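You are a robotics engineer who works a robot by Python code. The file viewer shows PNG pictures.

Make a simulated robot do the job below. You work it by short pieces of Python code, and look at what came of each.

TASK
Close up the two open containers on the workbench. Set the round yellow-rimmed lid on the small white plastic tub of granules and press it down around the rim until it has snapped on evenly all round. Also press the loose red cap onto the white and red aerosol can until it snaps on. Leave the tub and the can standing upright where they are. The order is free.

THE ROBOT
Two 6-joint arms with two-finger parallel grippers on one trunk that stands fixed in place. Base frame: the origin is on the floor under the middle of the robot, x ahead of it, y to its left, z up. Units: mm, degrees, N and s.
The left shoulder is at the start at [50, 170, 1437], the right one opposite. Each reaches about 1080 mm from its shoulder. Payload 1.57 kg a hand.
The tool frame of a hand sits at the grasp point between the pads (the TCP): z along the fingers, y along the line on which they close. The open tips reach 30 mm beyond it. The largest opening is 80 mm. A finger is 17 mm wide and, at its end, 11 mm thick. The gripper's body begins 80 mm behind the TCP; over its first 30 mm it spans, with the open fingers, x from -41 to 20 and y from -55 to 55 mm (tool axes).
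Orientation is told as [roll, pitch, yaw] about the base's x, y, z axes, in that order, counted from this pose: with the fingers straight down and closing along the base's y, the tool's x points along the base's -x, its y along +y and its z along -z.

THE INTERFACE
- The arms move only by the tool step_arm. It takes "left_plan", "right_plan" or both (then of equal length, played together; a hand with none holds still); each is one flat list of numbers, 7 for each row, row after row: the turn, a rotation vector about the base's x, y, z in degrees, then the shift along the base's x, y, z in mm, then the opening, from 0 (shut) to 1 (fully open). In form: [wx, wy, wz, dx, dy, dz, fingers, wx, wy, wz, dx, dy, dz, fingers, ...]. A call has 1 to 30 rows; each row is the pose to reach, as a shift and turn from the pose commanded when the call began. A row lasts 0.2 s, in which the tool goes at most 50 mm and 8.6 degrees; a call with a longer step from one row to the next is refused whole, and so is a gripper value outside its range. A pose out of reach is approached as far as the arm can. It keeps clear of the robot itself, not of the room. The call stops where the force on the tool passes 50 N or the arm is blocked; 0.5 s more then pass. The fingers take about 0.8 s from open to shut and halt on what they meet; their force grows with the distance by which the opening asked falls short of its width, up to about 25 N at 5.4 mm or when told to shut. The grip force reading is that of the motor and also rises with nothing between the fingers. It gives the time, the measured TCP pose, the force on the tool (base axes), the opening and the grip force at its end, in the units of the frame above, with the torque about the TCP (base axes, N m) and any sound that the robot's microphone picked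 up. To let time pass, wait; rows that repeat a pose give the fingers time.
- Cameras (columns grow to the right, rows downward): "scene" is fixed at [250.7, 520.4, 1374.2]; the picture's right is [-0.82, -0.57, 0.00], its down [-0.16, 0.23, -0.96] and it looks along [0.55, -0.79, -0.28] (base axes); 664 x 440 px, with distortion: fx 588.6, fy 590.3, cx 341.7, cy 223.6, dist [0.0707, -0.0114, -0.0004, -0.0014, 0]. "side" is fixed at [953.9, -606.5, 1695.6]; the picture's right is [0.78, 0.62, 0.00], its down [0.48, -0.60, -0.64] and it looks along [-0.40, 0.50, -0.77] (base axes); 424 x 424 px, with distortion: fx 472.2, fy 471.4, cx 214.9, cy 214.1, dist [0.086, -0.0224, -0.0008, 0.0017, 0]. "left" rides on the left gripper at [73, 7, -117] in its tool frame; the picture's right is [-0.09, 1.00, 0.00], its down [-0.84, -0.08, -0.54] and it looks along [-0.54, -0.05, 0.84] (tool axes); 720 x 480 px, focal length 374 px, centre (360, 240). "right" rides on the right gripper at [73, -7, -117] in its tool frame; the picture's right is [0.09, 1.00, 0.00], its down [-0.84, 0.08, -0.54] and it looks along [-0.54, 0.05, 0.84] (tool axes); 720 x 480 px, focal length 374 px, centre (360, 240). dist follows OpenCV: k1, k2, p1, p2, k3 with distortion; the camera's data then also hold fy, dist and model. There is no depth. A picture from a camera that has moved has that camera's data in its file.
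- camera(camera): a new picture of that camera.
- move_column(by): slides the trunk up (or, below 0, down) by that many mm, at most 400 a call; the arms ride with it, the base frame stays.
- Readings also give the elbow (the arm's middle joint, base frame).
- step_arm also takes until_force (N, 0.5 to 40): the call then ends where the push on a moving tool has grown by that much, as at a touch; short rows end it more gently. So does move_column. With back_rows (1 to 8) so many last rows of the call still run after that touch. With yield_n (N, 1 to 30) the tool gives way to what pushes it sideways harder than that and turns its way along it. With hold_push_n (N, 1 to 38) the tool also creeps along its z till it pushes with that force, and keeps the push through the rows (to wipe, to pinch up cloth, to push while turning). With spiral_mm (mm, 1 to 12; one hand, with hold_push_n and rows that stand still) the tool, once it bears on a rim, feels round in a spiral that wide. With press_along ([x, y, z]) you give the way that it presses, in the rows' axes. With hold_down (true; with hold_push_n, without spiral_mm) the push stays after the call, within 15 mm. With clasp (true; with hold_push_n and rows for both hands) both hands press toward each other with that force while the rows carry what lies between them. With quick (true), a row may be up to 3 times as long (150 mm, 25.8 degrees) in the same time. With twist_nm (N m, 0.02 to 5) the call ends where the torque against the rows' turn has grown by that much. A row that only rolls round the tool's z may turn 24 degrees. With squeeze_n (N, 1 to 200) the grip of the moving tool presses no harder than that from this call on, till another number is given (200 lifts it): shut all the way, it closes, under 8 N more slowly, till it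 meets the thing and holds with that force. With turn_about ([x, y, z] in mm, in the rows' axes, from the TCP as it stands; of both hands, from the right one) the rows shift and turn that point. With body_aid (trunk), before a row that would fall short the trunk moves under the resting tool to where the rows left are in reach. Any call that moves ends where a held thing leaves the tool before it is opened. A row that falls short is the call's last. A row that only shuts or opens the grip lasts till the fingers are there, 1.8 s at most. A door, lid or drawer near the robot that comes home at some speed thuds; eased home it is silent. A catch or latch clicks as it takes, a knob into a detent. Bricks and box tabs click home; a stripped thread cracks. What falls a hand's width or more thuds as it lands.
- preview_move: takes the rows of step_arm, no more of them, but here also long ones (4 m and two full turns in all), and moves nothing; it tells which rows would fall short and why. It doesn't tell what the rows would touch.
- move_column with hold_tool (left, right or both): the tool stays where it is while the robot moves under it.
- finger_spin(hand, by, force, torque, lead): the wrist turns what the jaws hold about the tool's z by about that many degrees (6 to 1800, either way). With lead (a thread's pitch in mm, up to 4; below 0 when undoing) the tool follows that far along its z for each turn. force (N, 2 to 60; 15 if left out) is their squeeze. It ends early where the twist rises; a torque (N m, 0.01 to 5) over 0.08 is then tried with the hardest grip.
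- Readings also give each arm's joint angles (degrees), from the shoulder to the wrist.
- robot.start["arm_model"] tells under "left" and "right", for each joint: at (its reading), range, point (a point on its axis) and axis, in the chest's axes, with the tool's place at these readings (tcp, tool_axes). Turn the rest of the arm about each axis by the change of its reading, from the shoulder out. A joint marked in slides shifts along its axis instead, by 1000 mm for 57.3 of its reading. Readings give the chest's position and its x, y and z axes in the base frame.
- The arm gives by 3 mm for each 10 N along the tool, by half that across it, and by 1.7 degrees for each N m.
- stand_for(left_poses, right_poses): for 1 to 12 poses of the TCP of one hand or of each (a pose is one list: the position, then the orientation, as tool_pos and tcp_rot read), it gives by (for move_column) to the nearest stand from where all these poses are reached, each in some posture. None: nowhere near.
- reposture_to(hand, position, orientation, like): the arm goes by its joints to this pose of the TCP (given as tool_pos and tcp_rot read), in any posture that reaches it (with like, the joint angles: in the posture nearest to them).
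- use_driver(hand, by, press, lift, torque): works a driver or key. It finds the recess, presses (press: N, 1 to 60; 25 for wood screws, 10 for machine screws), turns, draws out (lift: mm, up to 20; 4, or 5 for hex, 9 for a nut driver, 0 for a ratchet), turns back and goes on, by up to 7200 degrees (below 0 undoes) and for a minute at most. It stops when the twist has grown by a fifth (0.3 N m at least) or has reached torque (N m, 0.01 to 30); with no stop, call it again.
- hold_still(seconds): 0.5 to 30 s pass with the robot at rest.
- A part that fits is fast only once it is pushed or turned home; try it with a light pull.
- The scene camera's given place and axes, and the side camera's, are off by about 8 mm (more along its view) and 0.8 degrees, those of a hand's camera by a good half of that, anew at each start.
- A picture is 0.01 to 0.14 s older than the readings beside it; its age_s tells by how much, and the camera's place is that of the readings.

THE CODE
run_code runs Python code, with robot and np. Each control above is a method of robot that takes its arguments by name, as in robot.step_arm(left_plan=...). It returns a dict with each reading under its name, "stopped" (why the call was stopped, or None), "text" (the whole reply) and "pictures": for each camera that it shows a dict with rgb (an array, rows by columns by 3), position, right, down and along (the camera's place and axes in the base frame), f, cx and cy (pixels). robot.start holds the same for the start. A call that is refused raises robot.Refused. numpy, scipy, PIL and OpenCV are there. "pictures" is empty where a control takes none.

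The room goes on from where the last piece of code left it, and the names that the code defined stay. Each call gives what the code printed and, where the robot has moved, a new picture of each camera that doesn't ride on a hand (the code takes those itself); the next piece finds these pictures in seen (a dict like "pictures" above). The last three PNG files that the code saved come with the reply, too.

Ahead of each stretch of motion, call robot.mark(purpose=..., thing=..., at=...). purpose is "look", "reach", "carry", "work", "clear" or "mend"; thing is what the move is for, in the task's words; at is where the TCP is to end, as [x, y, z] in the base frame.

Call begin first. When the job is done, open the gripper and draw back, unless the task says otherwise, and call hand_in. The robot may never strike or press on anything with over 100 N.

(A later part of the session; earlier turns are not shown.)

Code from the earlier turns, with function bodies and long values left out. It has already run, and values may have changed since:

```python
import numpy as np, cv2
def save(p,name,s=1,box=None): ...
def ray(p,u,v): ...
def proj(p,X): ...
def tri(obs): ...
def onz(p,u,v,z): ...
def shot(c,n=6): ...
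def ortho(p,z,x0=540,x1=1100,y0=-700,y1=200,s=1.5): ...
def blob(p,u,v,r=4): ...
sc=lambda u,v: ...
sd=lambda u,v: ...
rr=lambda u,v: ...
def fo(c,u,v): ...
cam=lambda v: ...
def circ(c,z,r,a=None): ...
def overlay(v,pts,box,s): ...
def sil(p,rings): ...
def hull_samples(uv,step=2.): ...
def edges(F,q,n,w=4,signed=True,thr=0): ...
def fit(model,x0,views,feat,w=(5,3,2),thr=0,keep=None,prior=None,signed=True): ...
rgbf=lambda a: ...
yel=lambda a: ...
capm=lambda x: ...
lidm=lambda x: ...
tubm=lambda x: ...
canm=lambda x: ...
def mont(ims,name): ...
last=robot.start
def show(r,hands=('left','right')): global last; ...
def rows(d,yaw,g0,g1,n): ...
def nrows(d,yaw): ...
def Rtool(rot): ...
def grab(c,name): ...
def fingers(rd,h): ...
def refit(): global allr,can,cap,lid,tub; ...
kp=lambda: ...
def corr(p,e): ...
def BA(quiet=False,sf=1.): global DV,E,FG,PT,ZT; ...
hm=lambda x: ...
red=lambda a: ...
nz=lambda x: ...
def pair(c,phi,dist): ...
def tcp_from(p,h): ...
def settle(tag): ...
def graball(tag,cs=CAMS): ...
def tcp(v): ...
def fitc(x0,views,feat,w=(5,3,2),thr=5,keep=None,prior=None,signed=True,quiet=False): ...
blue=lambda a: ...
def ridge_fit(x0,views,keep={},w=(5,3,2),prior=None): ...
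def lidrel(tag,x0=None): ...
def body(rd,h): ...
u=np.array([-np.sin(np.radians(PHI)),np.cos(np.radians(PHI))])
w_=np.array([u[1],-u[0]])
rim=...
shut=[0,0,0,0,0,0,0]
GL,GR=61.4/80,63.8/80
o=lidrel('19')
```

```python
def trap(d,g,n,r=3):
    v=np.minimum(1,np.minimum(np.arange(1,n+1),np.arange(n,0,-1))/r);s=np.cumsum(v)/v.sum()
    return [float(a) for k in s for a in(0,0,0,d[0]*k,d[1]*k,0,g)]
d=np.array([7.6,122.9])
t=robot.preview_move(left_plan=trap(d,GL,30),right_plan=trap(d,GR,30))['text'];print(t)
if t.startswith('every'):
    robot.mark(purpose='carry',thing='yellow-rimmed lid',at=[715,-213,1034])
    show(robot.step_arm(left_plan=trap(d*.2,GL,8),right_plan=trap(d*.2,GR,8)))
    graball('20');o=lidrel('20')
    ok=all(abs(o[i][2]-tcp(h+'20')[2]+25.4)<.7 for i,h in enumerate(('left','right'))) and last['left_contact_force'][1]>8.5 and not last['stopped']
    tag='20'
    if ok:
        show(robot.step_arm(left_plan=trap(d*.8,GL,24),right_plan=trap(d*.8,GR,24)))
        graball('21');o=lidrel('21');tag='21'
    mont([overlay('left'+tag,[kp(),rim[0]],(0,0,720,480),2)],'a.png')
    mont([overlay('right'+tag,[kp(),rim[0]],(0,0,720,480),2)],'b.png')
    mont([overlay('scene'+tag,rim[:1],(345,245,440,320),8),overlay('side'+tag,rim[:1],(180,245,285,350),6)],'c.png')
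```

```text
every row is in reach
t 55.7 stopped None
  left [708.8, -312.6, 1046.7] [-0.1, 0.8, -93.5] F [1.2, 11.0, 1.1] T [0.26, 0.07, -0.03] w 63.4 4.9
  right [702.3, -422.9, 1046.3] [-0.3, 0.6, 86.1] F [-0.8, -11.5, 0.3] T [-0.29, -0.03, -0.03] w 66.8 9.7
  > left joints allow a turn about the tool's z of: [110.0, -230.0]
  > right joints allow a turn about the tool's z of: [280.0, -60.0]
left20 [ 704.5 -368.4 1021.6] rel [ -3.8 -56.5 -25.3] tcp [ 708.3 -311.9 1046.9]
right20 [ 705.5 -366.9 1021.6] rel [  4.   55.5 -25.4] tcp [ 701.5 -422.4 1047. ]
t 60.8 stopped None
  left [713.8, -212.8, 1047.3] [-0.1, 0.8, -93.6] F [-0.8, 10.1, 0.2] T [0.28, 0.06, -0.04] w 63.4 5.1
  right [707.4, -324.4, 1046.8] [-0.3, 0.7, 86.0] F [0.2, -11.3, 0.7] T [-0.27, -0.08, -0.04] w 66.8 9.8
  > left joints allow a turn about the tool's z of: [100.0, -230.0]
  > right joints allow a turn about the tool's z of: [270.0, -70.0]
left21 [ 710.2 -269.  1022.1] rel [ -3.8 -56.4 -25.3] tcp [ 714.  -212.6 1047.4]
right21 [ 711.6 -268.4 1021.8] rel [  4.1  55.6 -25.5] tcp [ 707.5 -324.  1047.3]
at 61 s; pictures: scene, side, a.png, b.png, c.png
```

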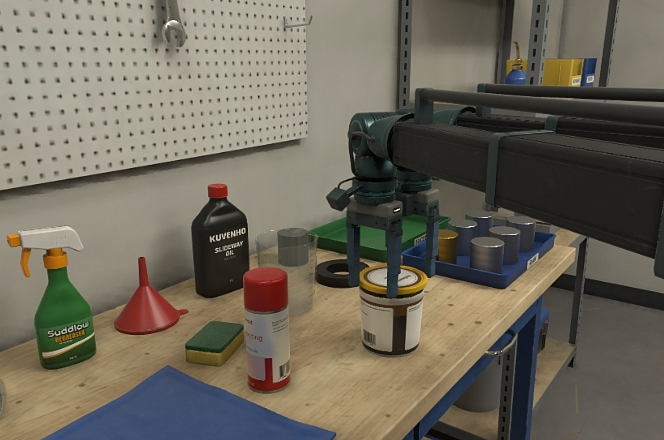

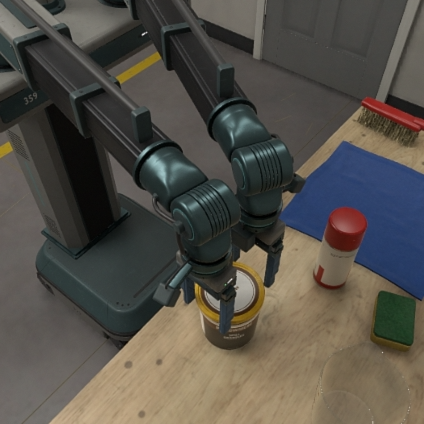

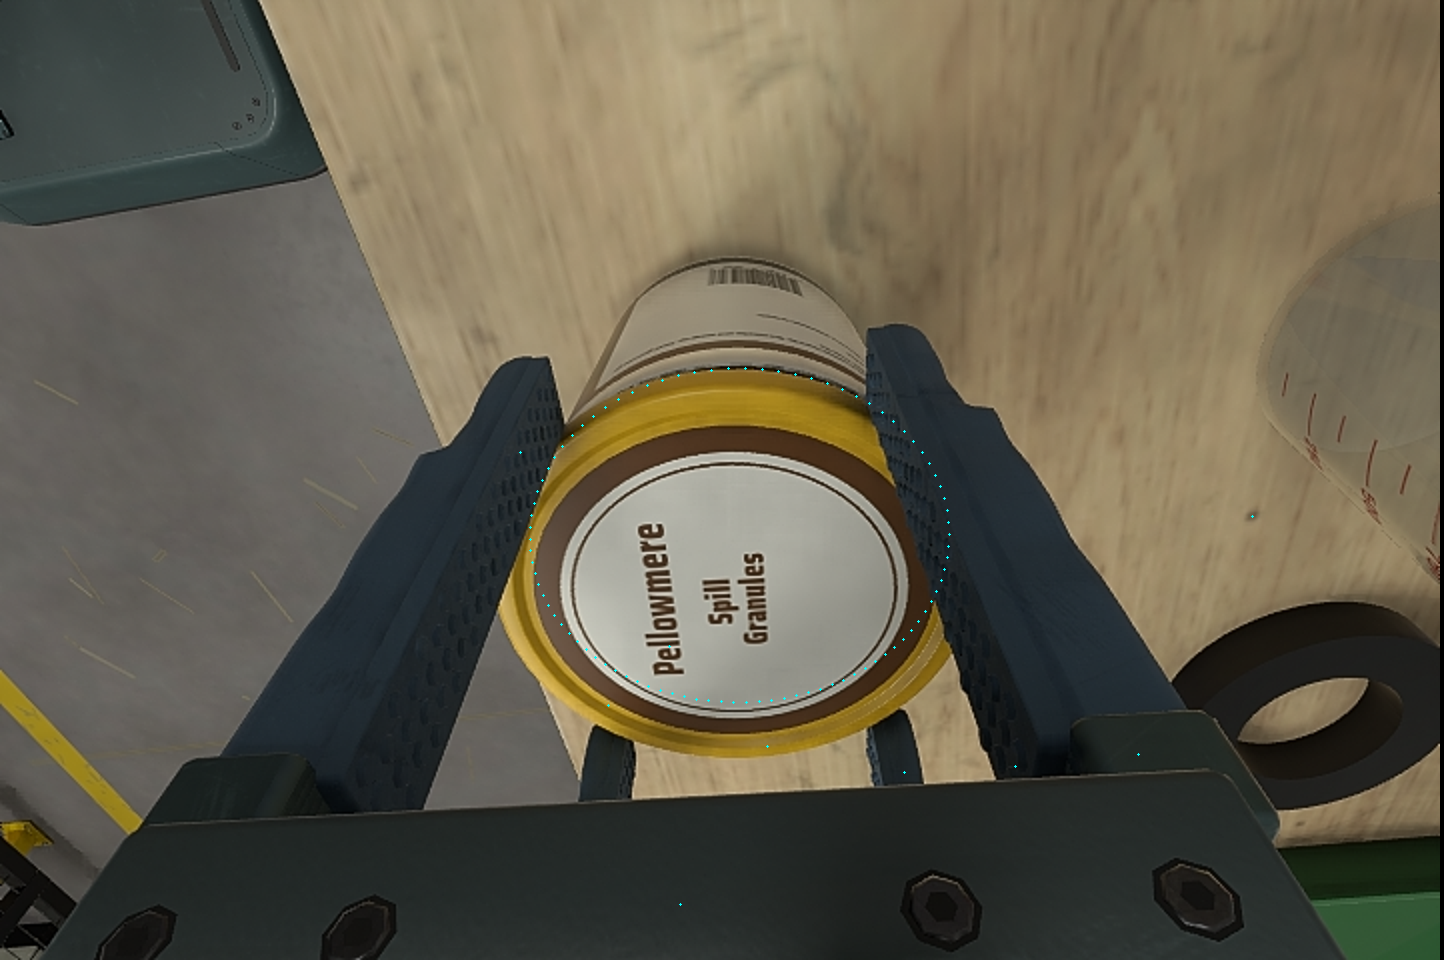

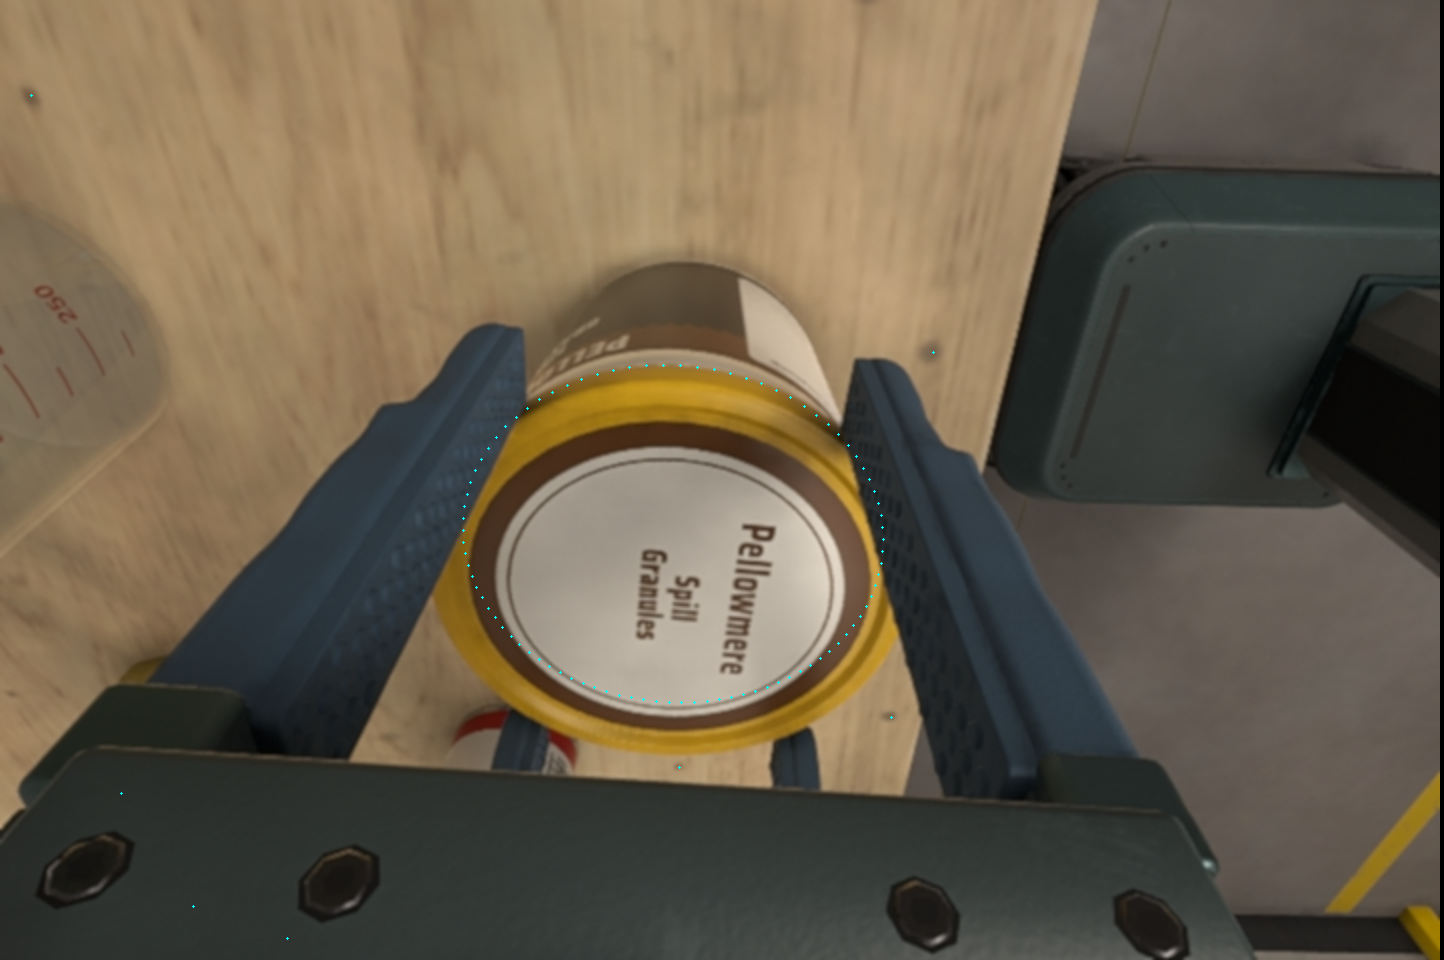

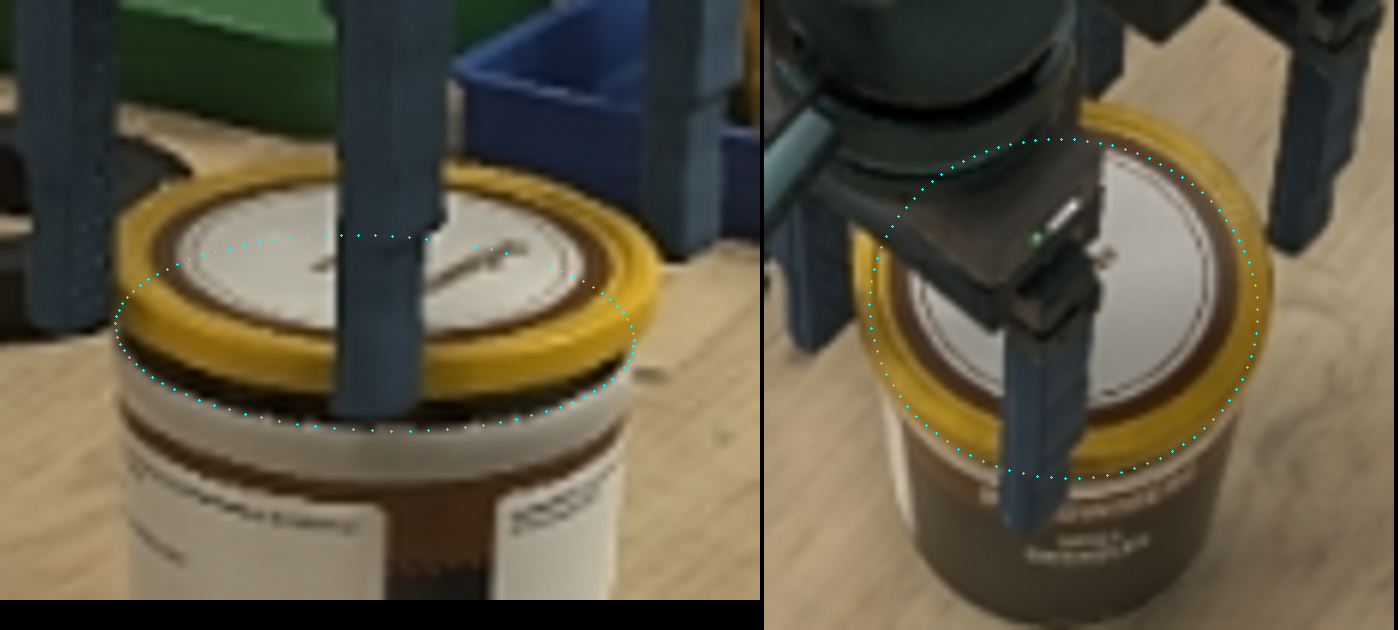

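```python
x=fitc([711,-268.7,1022,42.05],['scene21','side21'],blue,thr=12,prior=lambda x:[(x[3]-42.05)*100])
# top edge of the tub's label as a reference circle in the hand cameras
near=lambda q,n:(n[:,1]<-.6)&(q[:,0]>268)&(q[:,0]<430)
print(onz(cam('right21'),338,175,994), onz(cam('left21'),372,174,994))
band=fitc([711.7,-268.7,994,54.5],['scene0','right15','right8'],blue,w=(3,2),thr=6,keep={'scene0':lambda q,n:n[:,1]>.5,'right15':lambda q,n:n[:,1]<-.6,'right8':lambda q,n:n[:,1]<-.6},prior=lambda x:[(x[0]-711.7)*30,(x[1]+268.7)*30])
for i,v in enumerate(['left21','right21']):
    b_=fitc(band,[v],blue,w=(2.5,2),thr=6,keep={v:near},prior=lambda x:[(x[2]-band[2])*100,(x[3]-band[3])*100]);print('lid - tub',(o[i]-b_)[:2].round(2))
```

```text
[ 711.44 -269.4  1022.51   42.05] {'scene21': 47, 'side21': 47} med 0.1
[ 711.19532157 -321.00292288  994.        ] [ 721.09607122 -216.1177857   994.        ]
[ 712.49 -268.7   995.25   53.34] {'scene0': 34, 'right15': 76, 'right8': 54} med 0.12
[ 711.15 -267.63  995.25   53.34] {'left21': 80} med 0.13
lid - tub [-0.96 -1.41]
[ 712.4  -268.56  995.25   53.34] {'right21': 76} med 0.09
lid - tub [-0.85  0.19]
at 61 s; pictures: none, as the robot has not moved
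```

```python
robot.mark(purpose='carry',thing='yellow-rimmed lid',at=[715,-212,1034])
show(robot.step_arm(left_plan=[0,0,0,.8,.6,0,GL],right_plan=[0,0,0,.8,.6,0,GR]))
show(robot.move_column(by=-15,until_force=3));print(last['trunk travel left (down, up)'])
graball('22');o=lidrel('22');tag='22'
x=fitc(np.mean(o,0),['scene22','side22'],blue,thr=12,prior=lambda x:[(x[3]-42.05)*100])
mont([overlay('left'+tag,[],(210,110,510,410),2.3),overlay('right'+tag,[],(200,110,500,410),2.3)],'a.png')
mont([overlay('scene'+tag,rim[:1],(345,245,440,320),8),overlay('side'+tag,rim[:1],(180,245,285,350),6)],'c.png')
```

```text
t 61.3 stopped None
  left [714.1, -212.5, 1047.3] [-0.1, 0.8, -93.6] F [-0.5, 12.5, 0.1] T [0.29, 0.05, -0.07] w 63.4 5.2
  right [707.6, -324.0, 1046.8] [-0.3, 0.7, 86.0] F [1.7, -10.6, -0.3] T [-0.32, -0.05, -0.04] w 66.8 9.3
  > left joints allow a turn about the tool's z of: [100.0, -230.0]
  > right joints allow a turn about the tool's z of: [270.0, -70.0]
t 62.9 stopped the force on the tool changed by as much as was asked; the commanded pose is now the measured one
  left [716.9, -212.9, 1033.6] [-0.2, 1.0, -93.6] F [0.0, 4.5, -0.7] T [0.09, 0.05, -0.01] w 62.2 0.8
  right [707.3, -324.5, 1033.3] [0.0, 0.8, 85.8] F [0.4, -3.5, -0.6] T [-0.08, -0.04, 0.02] w 63.3 1.7
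  > heard: snap
  > stopped: the force on the tool changed by as much as was asked; the commanded pose is now the measured one
[-761.0, 209.0]
left22 [ 712.4 -269.3 1008.7] rel [ -4.  -57.2 -25.9] tcp [ 716.4 -212.1 1034.6]
right22 [ 711.3 -267.6 1008.5] rel [  4.2  56.6 -25.5] tcp [ 707.1 -324.2 1034. ]
[ 712.53 -268.22 1008.83   42.05] {'scene22': 46, 'side22': 47} med 0.11
at 63 s; pictures: scene, side, a.png, c.png
```

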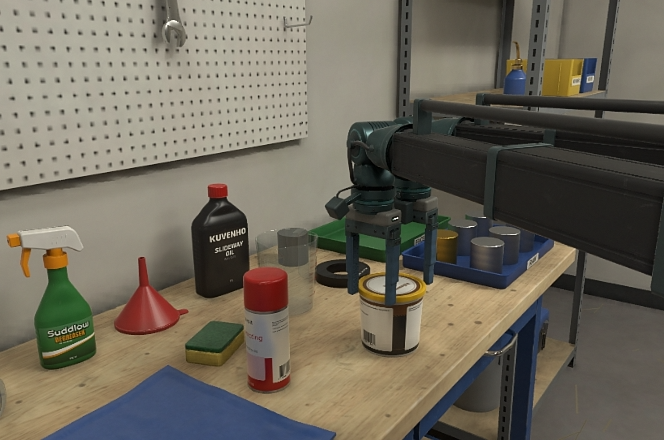

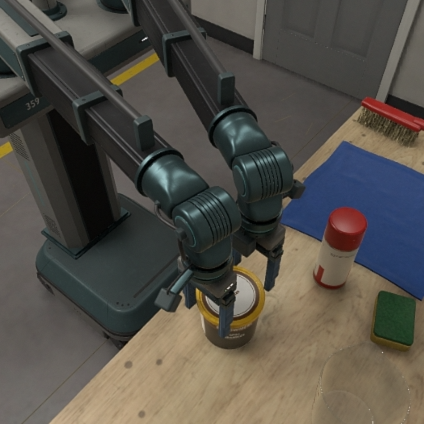

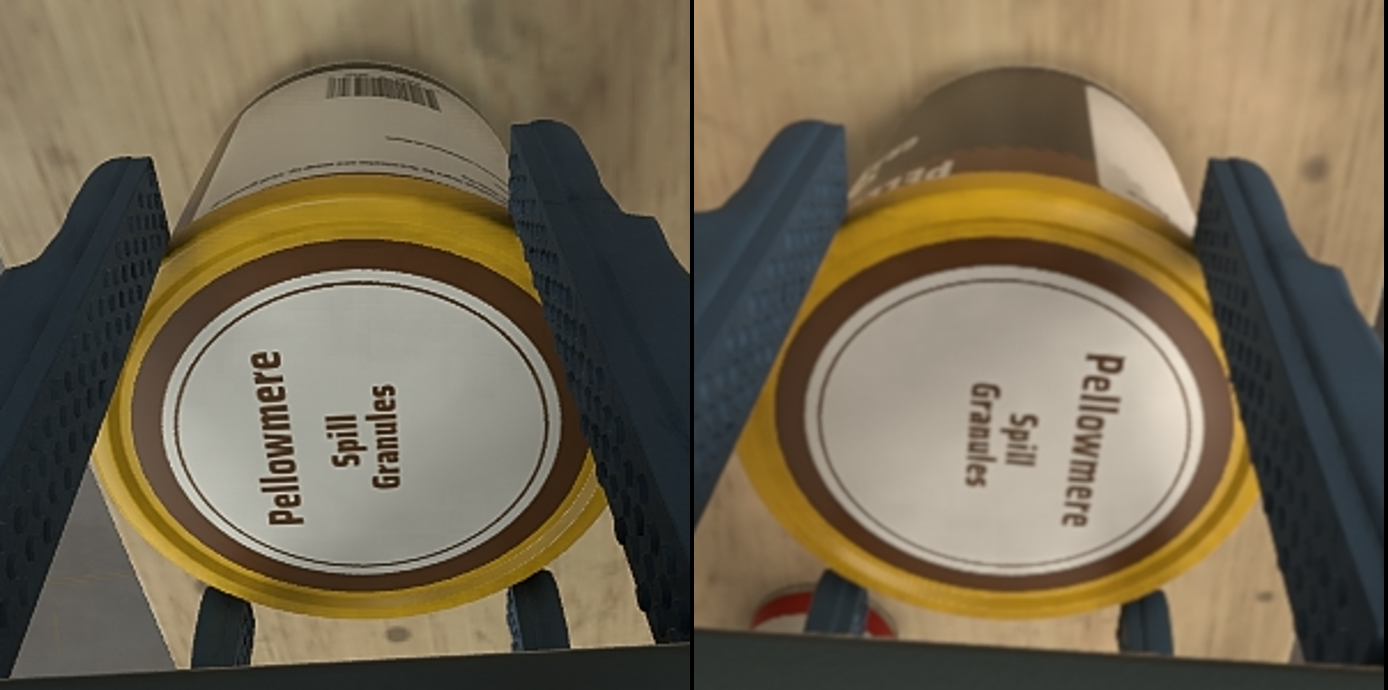

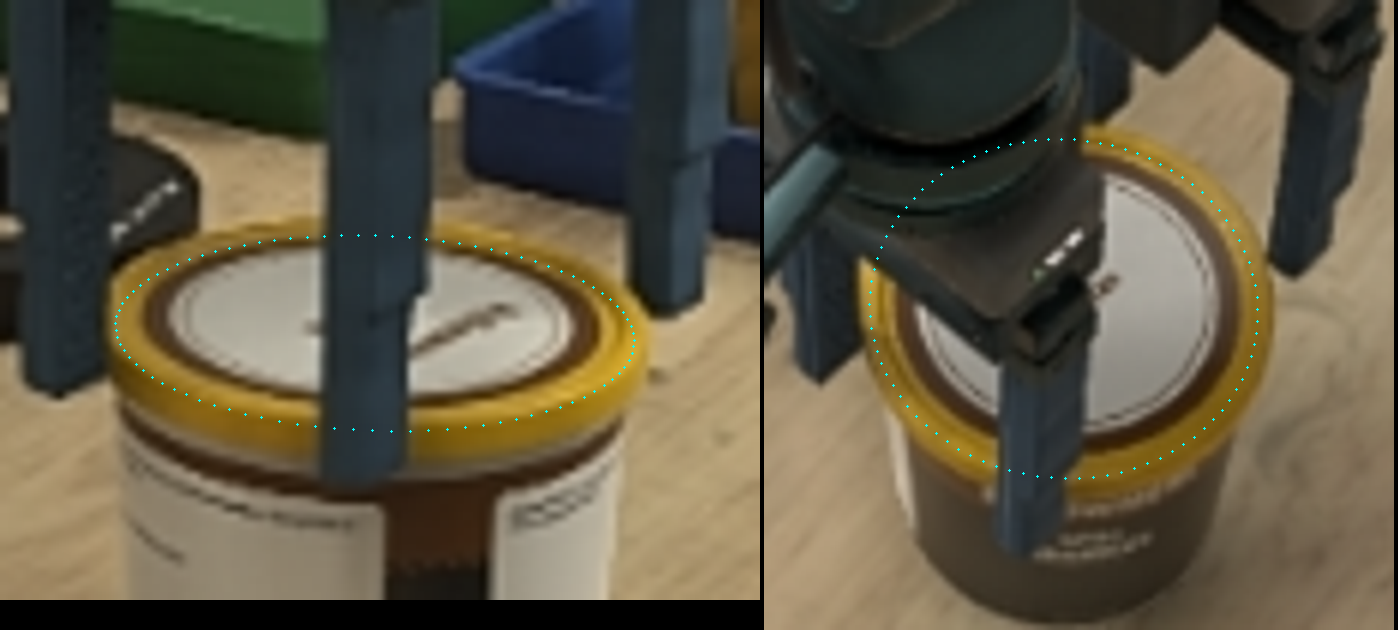

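```python
C=np.array([712.0,-268.5])
Lc=np.array([715.9,-213.6]);Rc=np.array([707.6,-323.0])
for D in(44,46,48,50):
    t=robot.preview_move(left_plan=rows(C+D*u-Lc,0,1,.45,4),right_plan=rows(C-D*u-Rc,0,1,.45,4))['text'];print(D,t[:200])
robot.mark(purpose='clear',thing='yellow-rimmed lid',at=[716,-213,1048])
show(robot.step_arm(left_plan=[0]*6+[.97],right_plan=[0]*6+[.97],squeeze_n=200))
robot.mark(purpose='reach',thing='rim of the yellow-rimmed lid',at=[715,-222,1042])
show(robot.move_column(by=14));print(last['trunk travel left (down, up)'])
graball('23');o=lidrel('23',x);tag='23'
x=fitc(x,['scene23','side23'],blue,thr=12,prior=lambda x:[(x[3]-42.05)*100])
mont([overlay('scene'+tag,[],(345,245,440,320),8),overlay('side'+tag,[],(180,245,285,350),6)],'c.png')
```

```text
44 every row is in reach
46 every row is in reach
48 every row is in reach
50 every row is in reach
t 63.9 stopped None
  left [716.0, -212.3, 1033.4] [-0.1, 0.8, -93.7] F [-0.7, -0.7, 0.6] T [0.01, -0.01, -0.01] w 77.7 0.1
  right [708.9, -325.1, 1034.7] [-0.1, 0.8, 85.9] F [0.6, 0.1, -1.0] T [-0.01, 0.02, 0.0] w 77.4 0.0
  > left joints allow a turn about the tool's z of: [100.0, -230.0]
  > right joints allow a turn about the tool's z of: [270.0, -70.0]
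t 64.7 stopped None
  left [716.3, -212.8, 1048.2] [-0.1, 0.8, -93.7] F [-0.4, 0.1, -0.8] T [-0.01, -0.03, 0.0] w 77.7 0.1
  right [709.3, -324.4, 1048.6] [0.0, 0.8, 85.9] F [0.2, 0.3, -0.8] T [-0.02, 0.0, 0.0] w 77.4 0.1
[-775.0, 195.0]
left23 [ 712.2 -270.4 1007. ] rel [ -4.2 -57.6 -40.7] tcp [ 716.4 -212.8 1047.7]
right23 [ 712.  -268.8 1007.8] rel [  3.5  54.2 -40.6] tcp [ 708.5 -323.  1048.4]
[ 712.1  -269.36 1008.41   42.05] {'scene23': 48, 'side23': 48} med 0.12
at 65 s; pictures: scene, side, c.png
```

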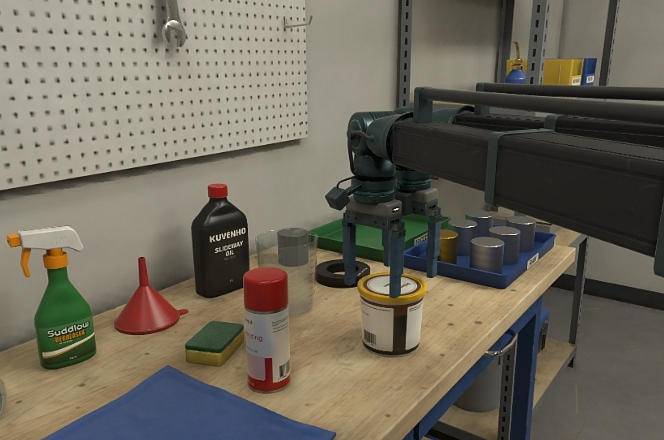

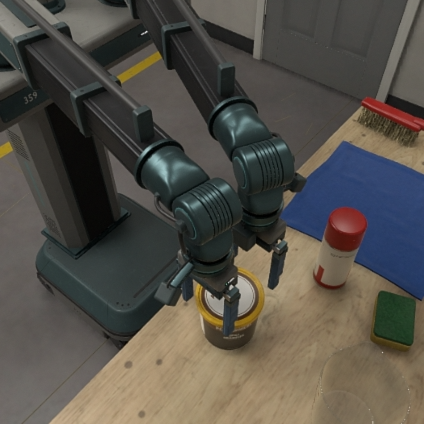

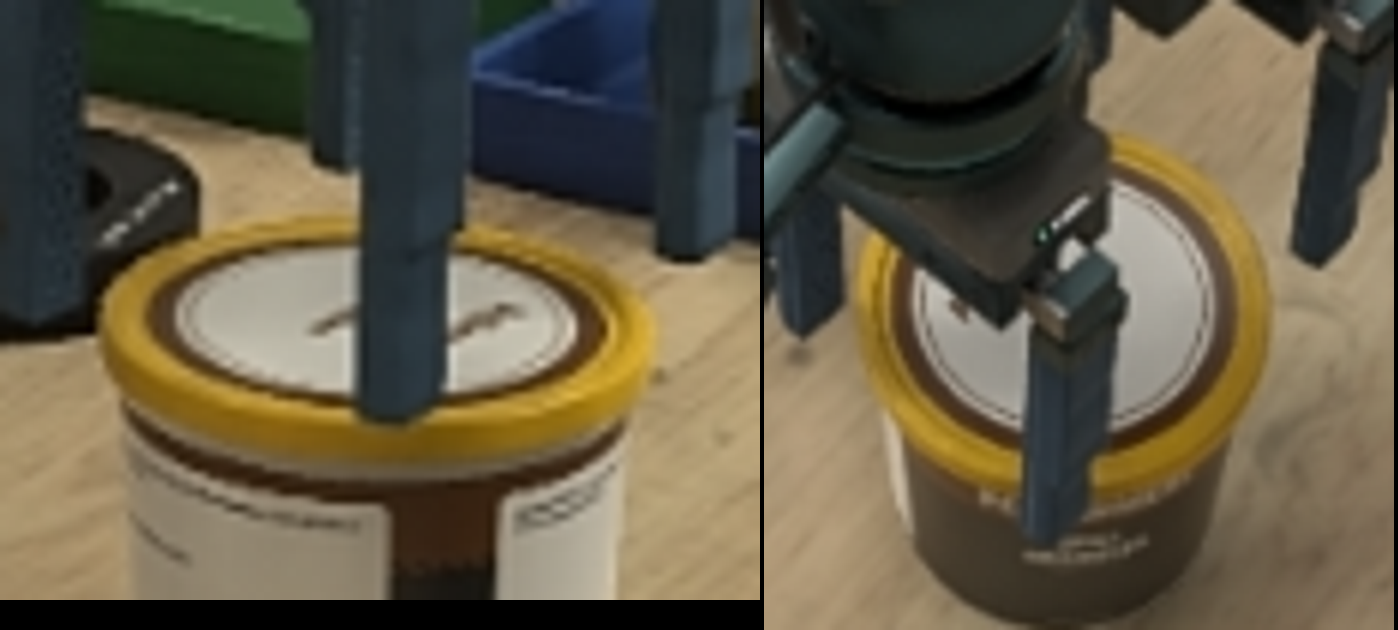

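```python
C=np.array([712.1,-269.4]);Lc=np.array([716.2,-212.6]);Rc=np.array([708.8,-323.9])
def rowsp(d,g0,g1,n,wy=0,wz=0):
    r=np.array(rows(d,wz,g0,g1,n)).reshape(-1,7);r[:,1]=wy*np.arange(1,n+1)/n;return r.ravel().tolist()
GP=39/80
robot.mark(purpose='reach',thing='rim of the yellow-rimmed lid',at=[715,-223.5,1042])
show(robot.step_arm(left_plan=rowsp(C+46*u-Lc,.97,GP,4,-.8),right_plan=rowsp(C-46*u-Rc,.97,GP,4,-.8)));Lc=C+46*u;Rc=C-46*u
robot.mark(purpose='work',thing='rim of the yellow-rimmed lid',at=[715,-223.5,1039])
show(robot.move_column(by=-9));print(last['trunk travel left (down, up)'])
graball('24');tag='24'
x=fitc(x,['scene24','side24'],blue,thr=12,prior=lambda x:[(x[3]-42.05)*100])
mont([overlay('left'+tag,[],(210,90,510,390),2.3),overlay('right'+tag,[],(200,90,500,390),2.3)],'a.png')
mont([overlay('scene'+tag,[],(345,245,440,320),8),overlay('side'+tag,[],(180,245,285,350),6)],'c.png')
```

```text
t 66.1 stopped None
  left [715.2, -223.9, 1049.2] [0.5, 0.8, -93.7] F [-0.5, 0.5, 0.8] T [-0.01, 0.02, 0.03] w 39.0 0.0
  right [707.3, -315.8, 1047.9] [-1.0, 0.5, 85.9] F [0.6, -0.4, 0.0] T [-0.01, 0.03, -0.02] w 38.3 0.0
  > left joints allow a turn about the tool's z of: [110.0, -160.0]
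  > right joints allow a turn about the tool's z of: [160.0, -70.0]
t 66.9 stopped None
  left [714.8, -222.7, 1040.6] [0.4, 0.6, -93.7] F [2.7, -1.3, 14.7] T [-0.08, 0.19, 0.07] w 39.0 0.0
  right [707.7, -315.5, 1040.4] [-0.7, 0.4, 85.9] F [2.5, -1.5, 17.2] T [0.05, 0.3, 0.0] w 37.9 0.1
[-766.0, 204.0]
[ 711.78 -269.15 1008.33   42.05] {'scene24': 50, 'side24': 52} med 0.18
at 67 s; pictures: scene, side, a.png, c.png
```

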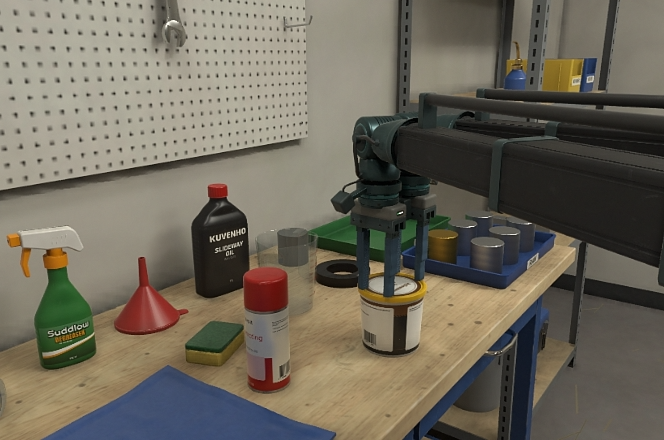

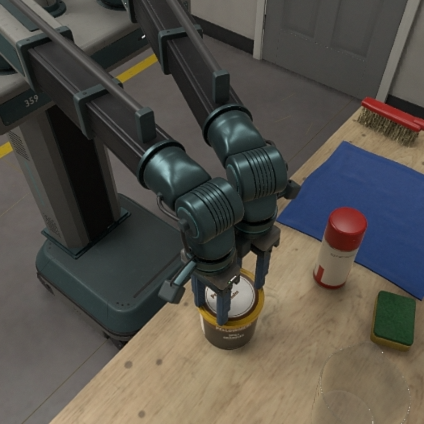

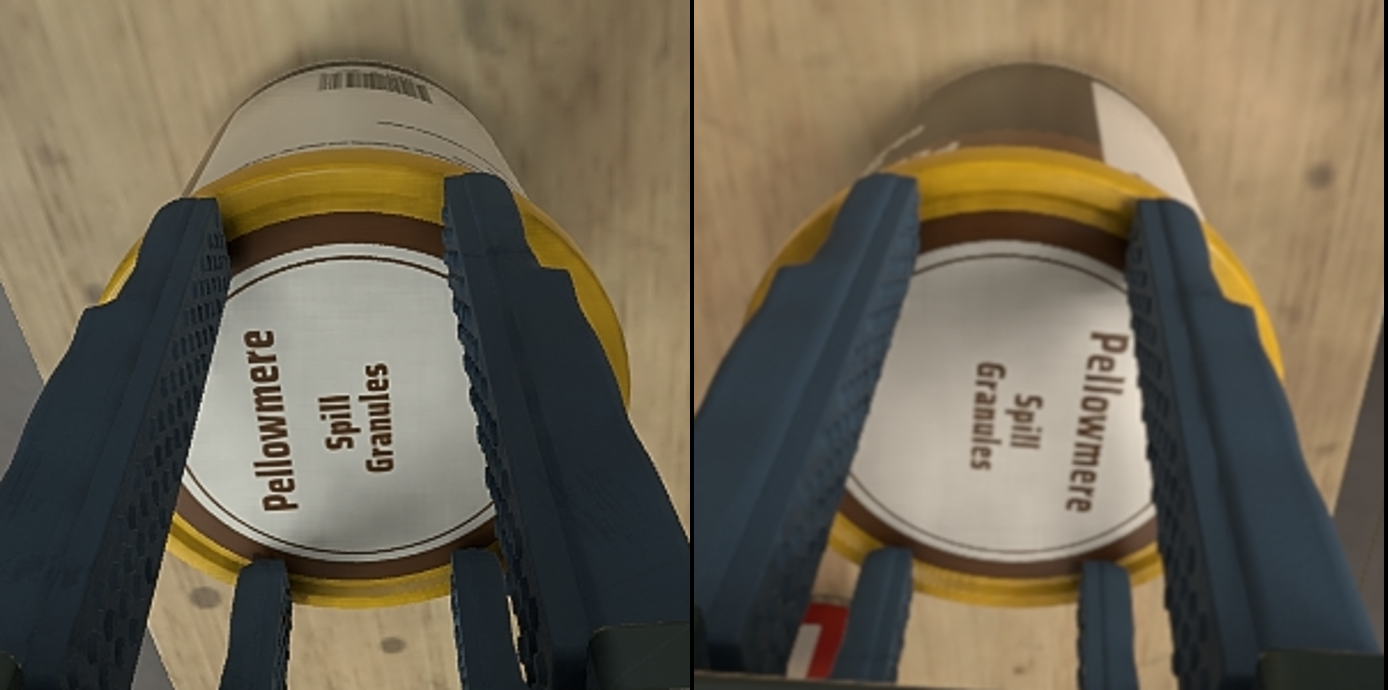

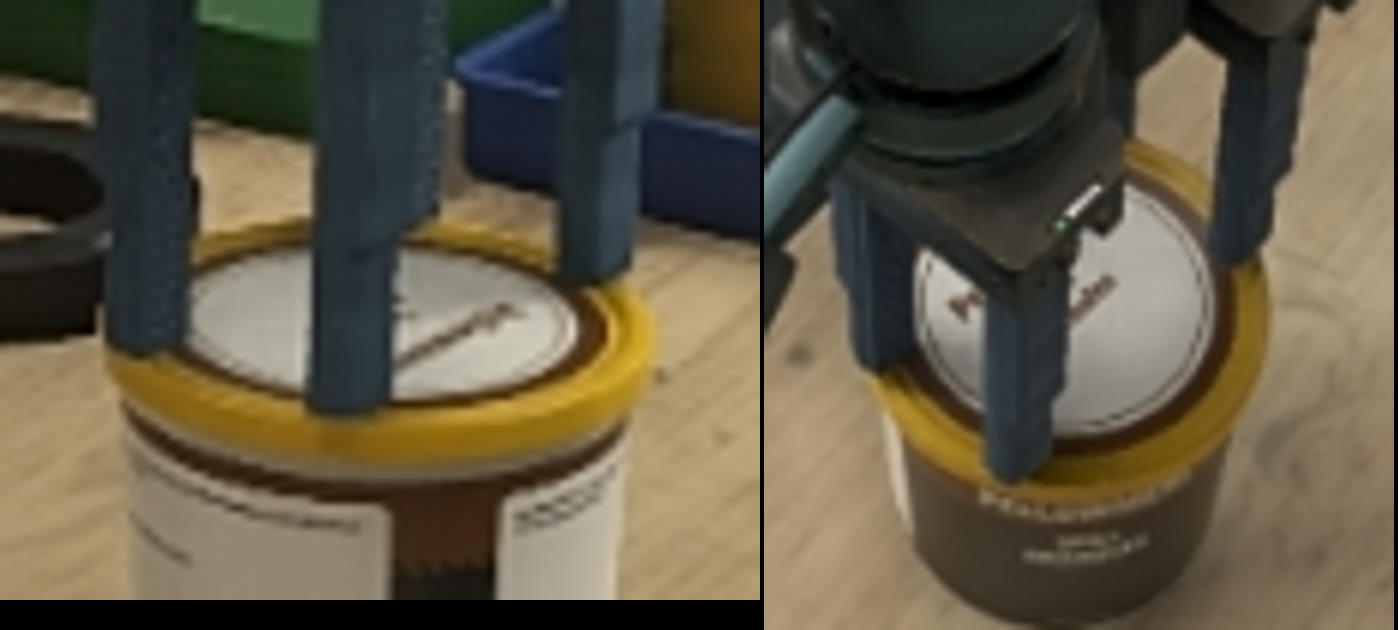

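```python
robot.mark(purpose='work',thing='rim of the yellow-rimmed lid',at=[715,-223.5,1039])
show(robot.move_column(by=-0.8));print(last['trunk travel left (down, up)'])
graball('25',['scene','side']) if False else None
for c in('scene','side'): grab(c,c+'25')
x=fitc(x,['scene25','side25'],blue,thr=12,prior=lambda x:[(x[3]-42.05)*100])
```

```text
t 67.5 stopped None
  left [714.4, -222.6, 1040.4] [0.7, 0.7, -93.6] F [4.9, -2.0, 26.6] T [-0.09, 0.27, 0.05] w 39.0 0.0
  right [707.4, -315.4, 1040.3] [-0.8, 0.5, 85.9] F [5.8, -2.7, 27.6] T [0.02, 0.3, 0.02] w 37.9 0.1
[-765.0, 205.0]
[ 711.5  -269.07 1008.39   42.05] {'scene25': 49, 'side25': 52} med 0.1
at 68 s; pictures: scene, side
```

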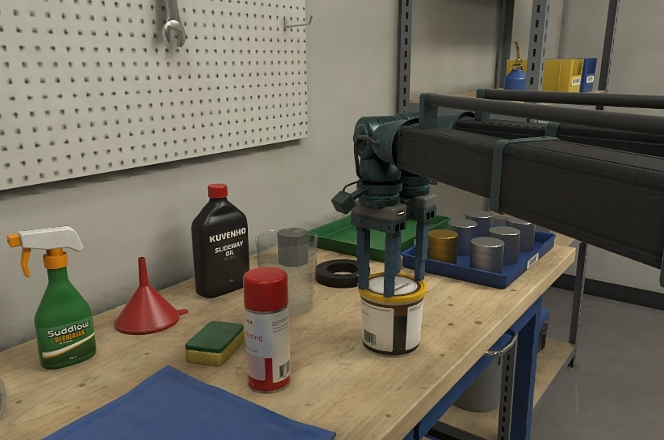

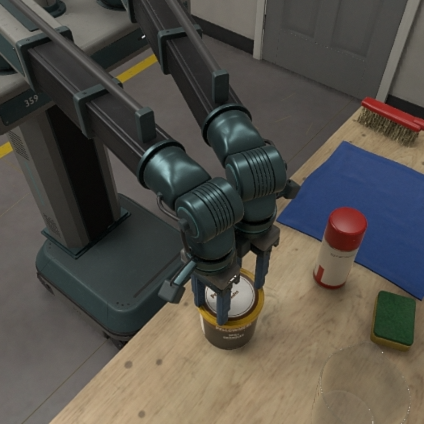

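```python
C=np.array([711.8,-269.1])
robot.mark(purpose='reach',thing='rim of the yellow-rimmed lid',at=[712,-269,1042])
show(robot.move_column(by=9))
show(robot.step_arm(left_plan=rowsp(C+.5*w_-Lc,GP,1,5,-.7),right_plan=rowsp(C-100*u-Rc,GP,1,5,-.5)));Lc=C+.5*w_;Rc=C-100*u
robot.mark(purpose='work',thing='rim of the yellow-rimmed lid',at=[712,-269,1039])
show(robot.move_column(by=-9));print(last['trunk travel left (down, up)'])
graball('26');tag='26'
x=fitc(x,['scene26','side26'],blue,thr=12,prior=lambda x:[(x[3]-42.05)*100])
mont([overlay('left'+tag,[],(180,50,540,380),2),overlay('right'+tag,[],(170,100,530,430),2)],'a.png')
mont([overlay('scene'+tag,[],(345,245,440,320),8),overlay('side'+tag,[],(180,245,285,350),6)],'c.png')
```

```text
t 68.2 stopped None
  left [715.3, -223.6, 1046.4] [0.7, 0.9, -93.6] F [0.0, 0.0, -0.2] T [0.01, 0.01, -0.01] w 39.6 0.0
  right [705.7, -314.1, 1045.5] [-0.9, 0.4, 85.9] F [-0.1, 0.7, -1.3] T [0.01, 0.01, -0.01] w 38.4 0.0
t 69.8 stopped None
  left [711.0, -268.8, 1047.2] [1.6, 1.0, -93.6] F [0.3, -0.6, -0.1] T [-0.02, -0.03, 0.0] w 79.9 0.0
  right [704.8, -369.0, 1047.7] [-1.4, 0.5, 85.9] F [0.4, 0.3, -0.1] T [0.01, 0.02, 0.0] w 80.0 0.1
  > left joints allow a turn about the tool's z of: [110.0, -160.0]
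  > right joints allow a turn about the tool's z of: [160.0, -70.0]
t 70.7 stopped None
  left [711.7, -269.8, 1041.1] [0.4, 0.5, -93.6] F [6.2, -2.2, 38.7] T [-0.08, 0.67, -0.02] w 79.5 0.1
  right [703.3, -366.4, 1041.4] [-1.5, 0.5, 85.9] F [0.1, -0.2, 0.0] T [-0.03, 0.02, 0.01] w 80.0 0.0
[-765.0, 205.0]
[ 711.58 -269.21 1008.26   42.05] {'scene26': 51, 'side26': 47} med 0.12
at 71 s; pictures: scene, side, a.png, c.png
```

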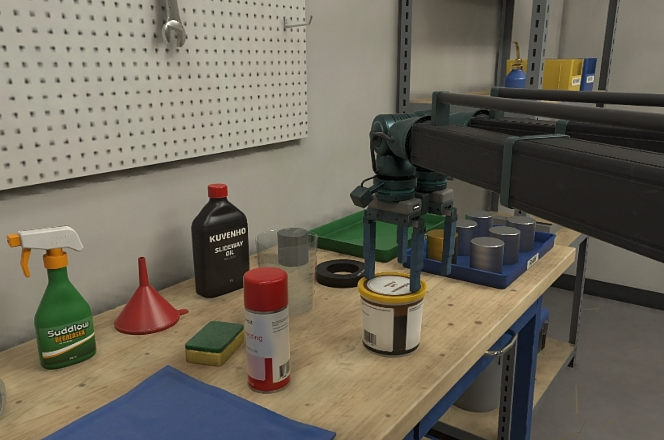

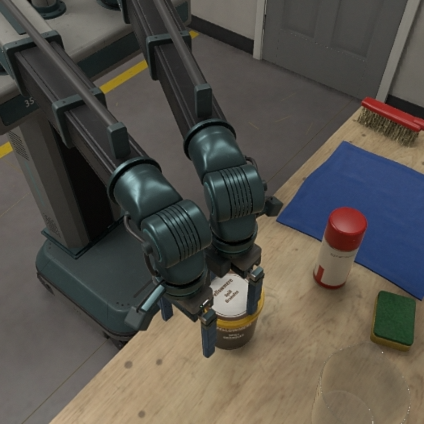

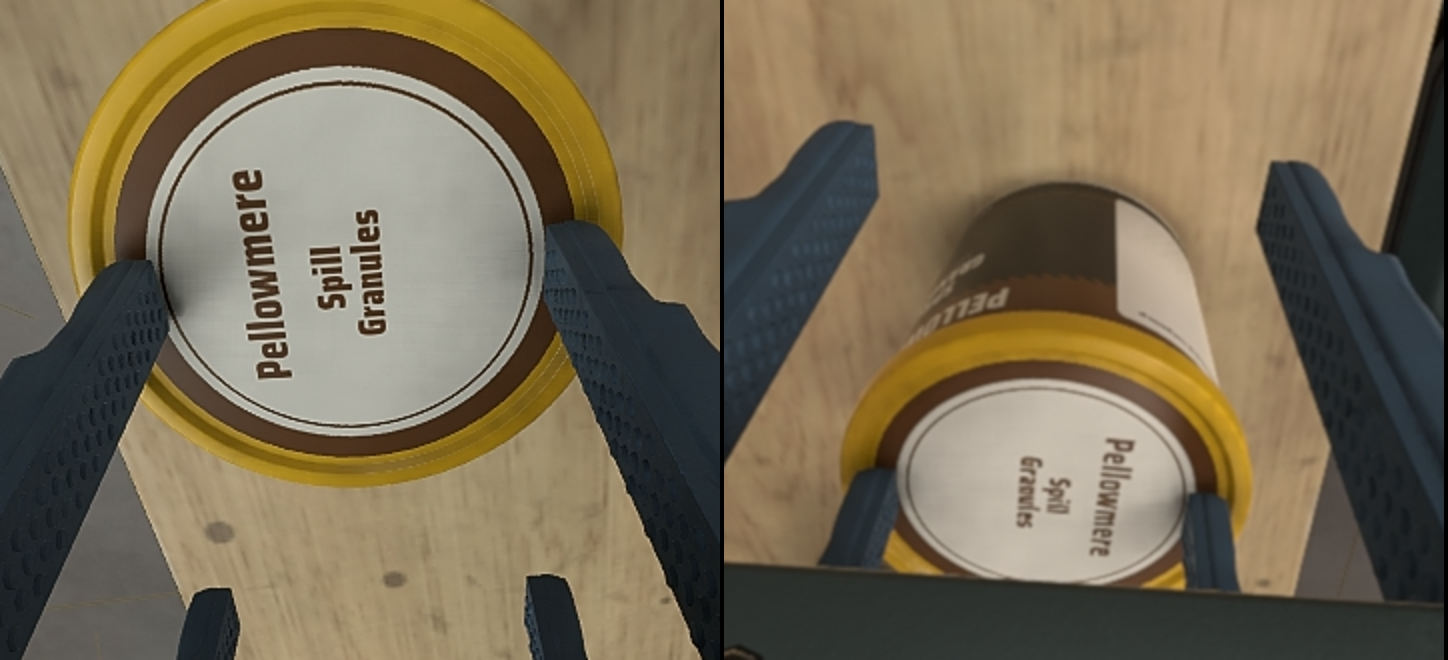

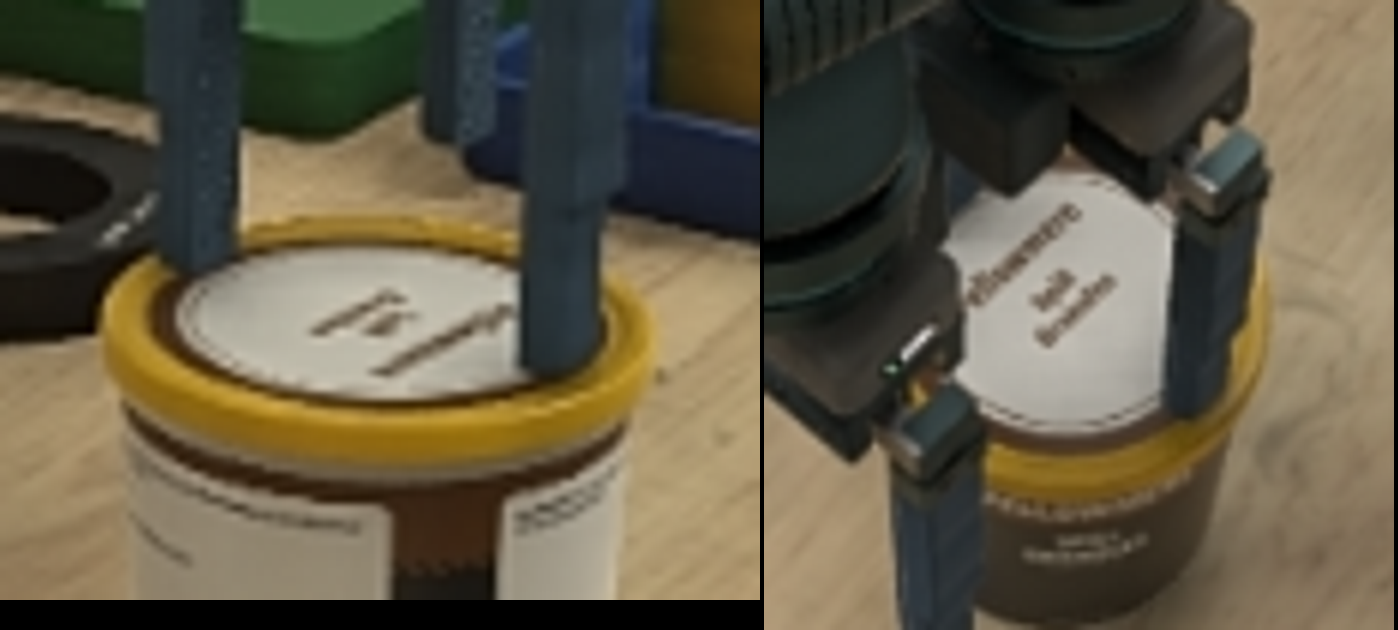

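```python
C=np.array([711.7,-269.2])
robot.mark(purpose='reach',thing='yellow-rimmed lid',at=[716,-213,1034])
show(robot.move_column(by=9));print(last['trunk travel left (down, up)'])
graball('27',['left','right']);Lc=tcp('left27')[:2];Rc=tcp('right27')[:2];print(Lc,Rc)
def rowsq(d,g0,g1,n,rot,dz):
    r=np.array(rows(d,0,g0,g1,n)).reshape(-1,7);s=np.arange(1,n+1)/n;r[:,0]=-rot[0]*s;r[:,1]=-rot[1]*s;r[:,5]=dz*s;return r.ravel().tolist()
show(robot.step_arm(left_plan=rowsq(C+56*u-Lc,1,1,5,[0,0],-1.5),right_plan=rowsq(C-56*u-Rc,1,1,5,[0,0],-1.5)));print(last['trunk travel left (down, up)'])
graball('28');o=lidrel('28',x)
```

```text
t 71.4 stopped None
  left [711.5, -270.6, 1046.0] [1.4, 0.9, -93.7] F [-0.6, -0.2, -0.7] T [0.01, -0.05, -0.01] w 80.0 0.0
  right [705.2, -368.1, 1045.2] [-1.4, 0.4, 85.9] F [0.0, -0.4, 0.9] T [-0.03, -0.02, -0.03] w 80.0 0.0
[-774.0, 196.0]
[ 710.9 -269.7] [ 703.9 -367.9]
t 73.4 stopped None
  left [715.2, -212.1, 1047.0] [1.4, 0.9, -93.6] F [0.3, -0.4, 0.5] T [-0.02, -0.03, 0.03] w 80.0 0.0
  right [707.6, -324.3, 1047.4] [-1.4, 0.4, 85.9] F [0.8, -0.4, 0.1] T [0.02, 0.01, -0.02] w 80.0 0.0
  > left joints allow a turn about the tool's z of: [100.0, -230.0]
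  > right joints allow a turn about the tool's z of: [270.0, -70.0]
[-774.0, 196.0]
left28 [ 710.9 -269.2 1007.6] rel [ -4.8 -57.3 -39.5] tcp [ 715.7 -211.9 1047.1]
right28 [ 711.4 -268.  1008.2] rel [  4.1  55.6 -39.2] tcp [ 707.3 -323.6 1047.4]
at 73 s; pictures: scene, side
```

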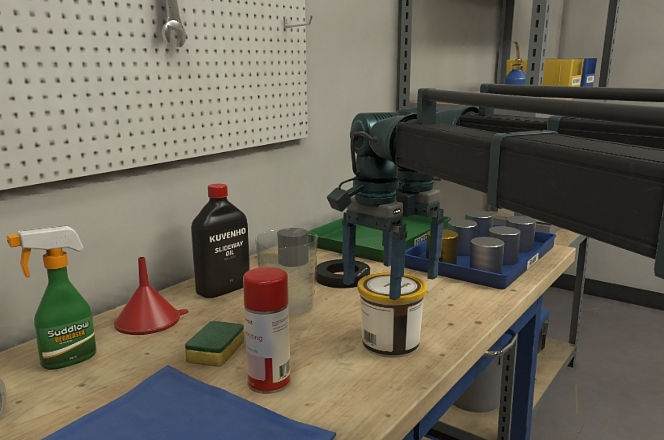

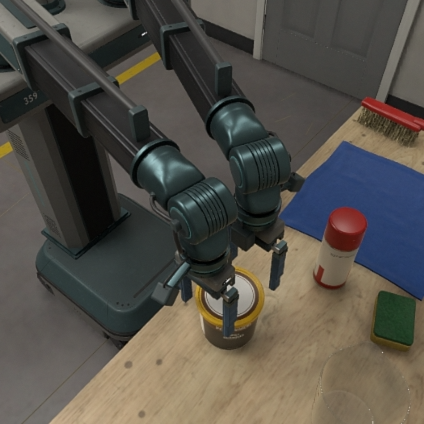

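```python
for h in('left','right'):
    R=Rtool(last[h+'_tcp_rot']);print(h,'tool z',R[:,2].round(3))
robot.mark(purpose='reach',thing='yellow-rimmed lid',at=[716,-213,1033])
show(robot.move_column(by=-14.5))
def fixrot(h):
    z=Rtool(last[h+'_tcp_rot'])[:,2];return np.degrees(np.cross(z,[0,0,-1.])).tolist()
dl=(-3*u-.5*w_).tolist();dr=(1.8*u+.2*w_).tolist()
GQ=63/80
show(robot.step_arm(left_plan=fixrot('left')+dl+[0,1]+(fixrot('left')+dl+[0,GQ]),right_plan=fixrot('right')+dr+[0,1]+(fixrot('right')+dr+[0,GQ]),squeeze_n=12))
grab('scene','scene29')
if last['left_contact_force'][1]>3:
    robot.mark(purpose='work',thing='yellow-rimmed lid',at=[716,-213,1036])
    show(robot.move_column(by=3))
graball('30');lidrel('30')
mont([overlay('scene29',rim[:1],(345,255,440,365),7),overlay('scene30',rim[:1],(345,255,440,365),7)],'c.png')
```

```text
left tool z [ 0.025  0.014 -1.   ]
right tool z [ 0.024 -0.009 -1.   ]
t 74.3 stopped None
  left [716.0, -212.0, 1032.7] [1.4, 0.9, -93.6] F [0.4, -0.7, -0.6] T [0.0, 0.01, 0.06] w 80.0 0.1
  right [707.4, -324.3, 1032.3] [-1.4, 0.4, 85.9] F [-0.1, -0.4, -0.8] T [-0.04, 0.03, -0.03] w 80.0 0.0
t 76.0 stopped None
  left [716.2, -213.1, 1031.6] [0.0, 0.2, -93.7] F [0.5, 5.5, 2.2] T [0.12, 0.04, -0.04] w 65.8 5.3
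  right [707.9, -324.8, 1031.7] [-0.1, 0.4, 85.8] F [-1.4, -5.2, -0.2] T [-0.16, 0.0, 0.01] w 64.7 4.4
  > left joints allow a turn about the tool's z of: [100.0, -230.0]
  > right joints allow a turn about the tool's z of: [270.0, -70.0]
t 76.6 stopped None
  left [714.8, -213.4, 1036.9] [0.1, 0.2, -93.7] F [-0.5, 5.3, -1.3] T [0.16, 0.06, -0.01] w 65.8 4.9
  right [707.9, -325.0, 1035.3] [-0.2, 0.5, 85.9] F [0.2, -4.9, -0.6] T [-0.16, -0.01, -0.01] w 64.7 3.9
left30 [ 711.7 -270.2 1011.5] rel [ -3.8 -56.4 -24.8] tcp [ 715.5 -213.8 1036.3]
right30 [ 711.2 -267.8 1011.5] rel [  4.3  56.4 -24.8] tcp [ 706.9 -324.2 1036.3]
at 77 s; pictures: scene, side, c.png
```

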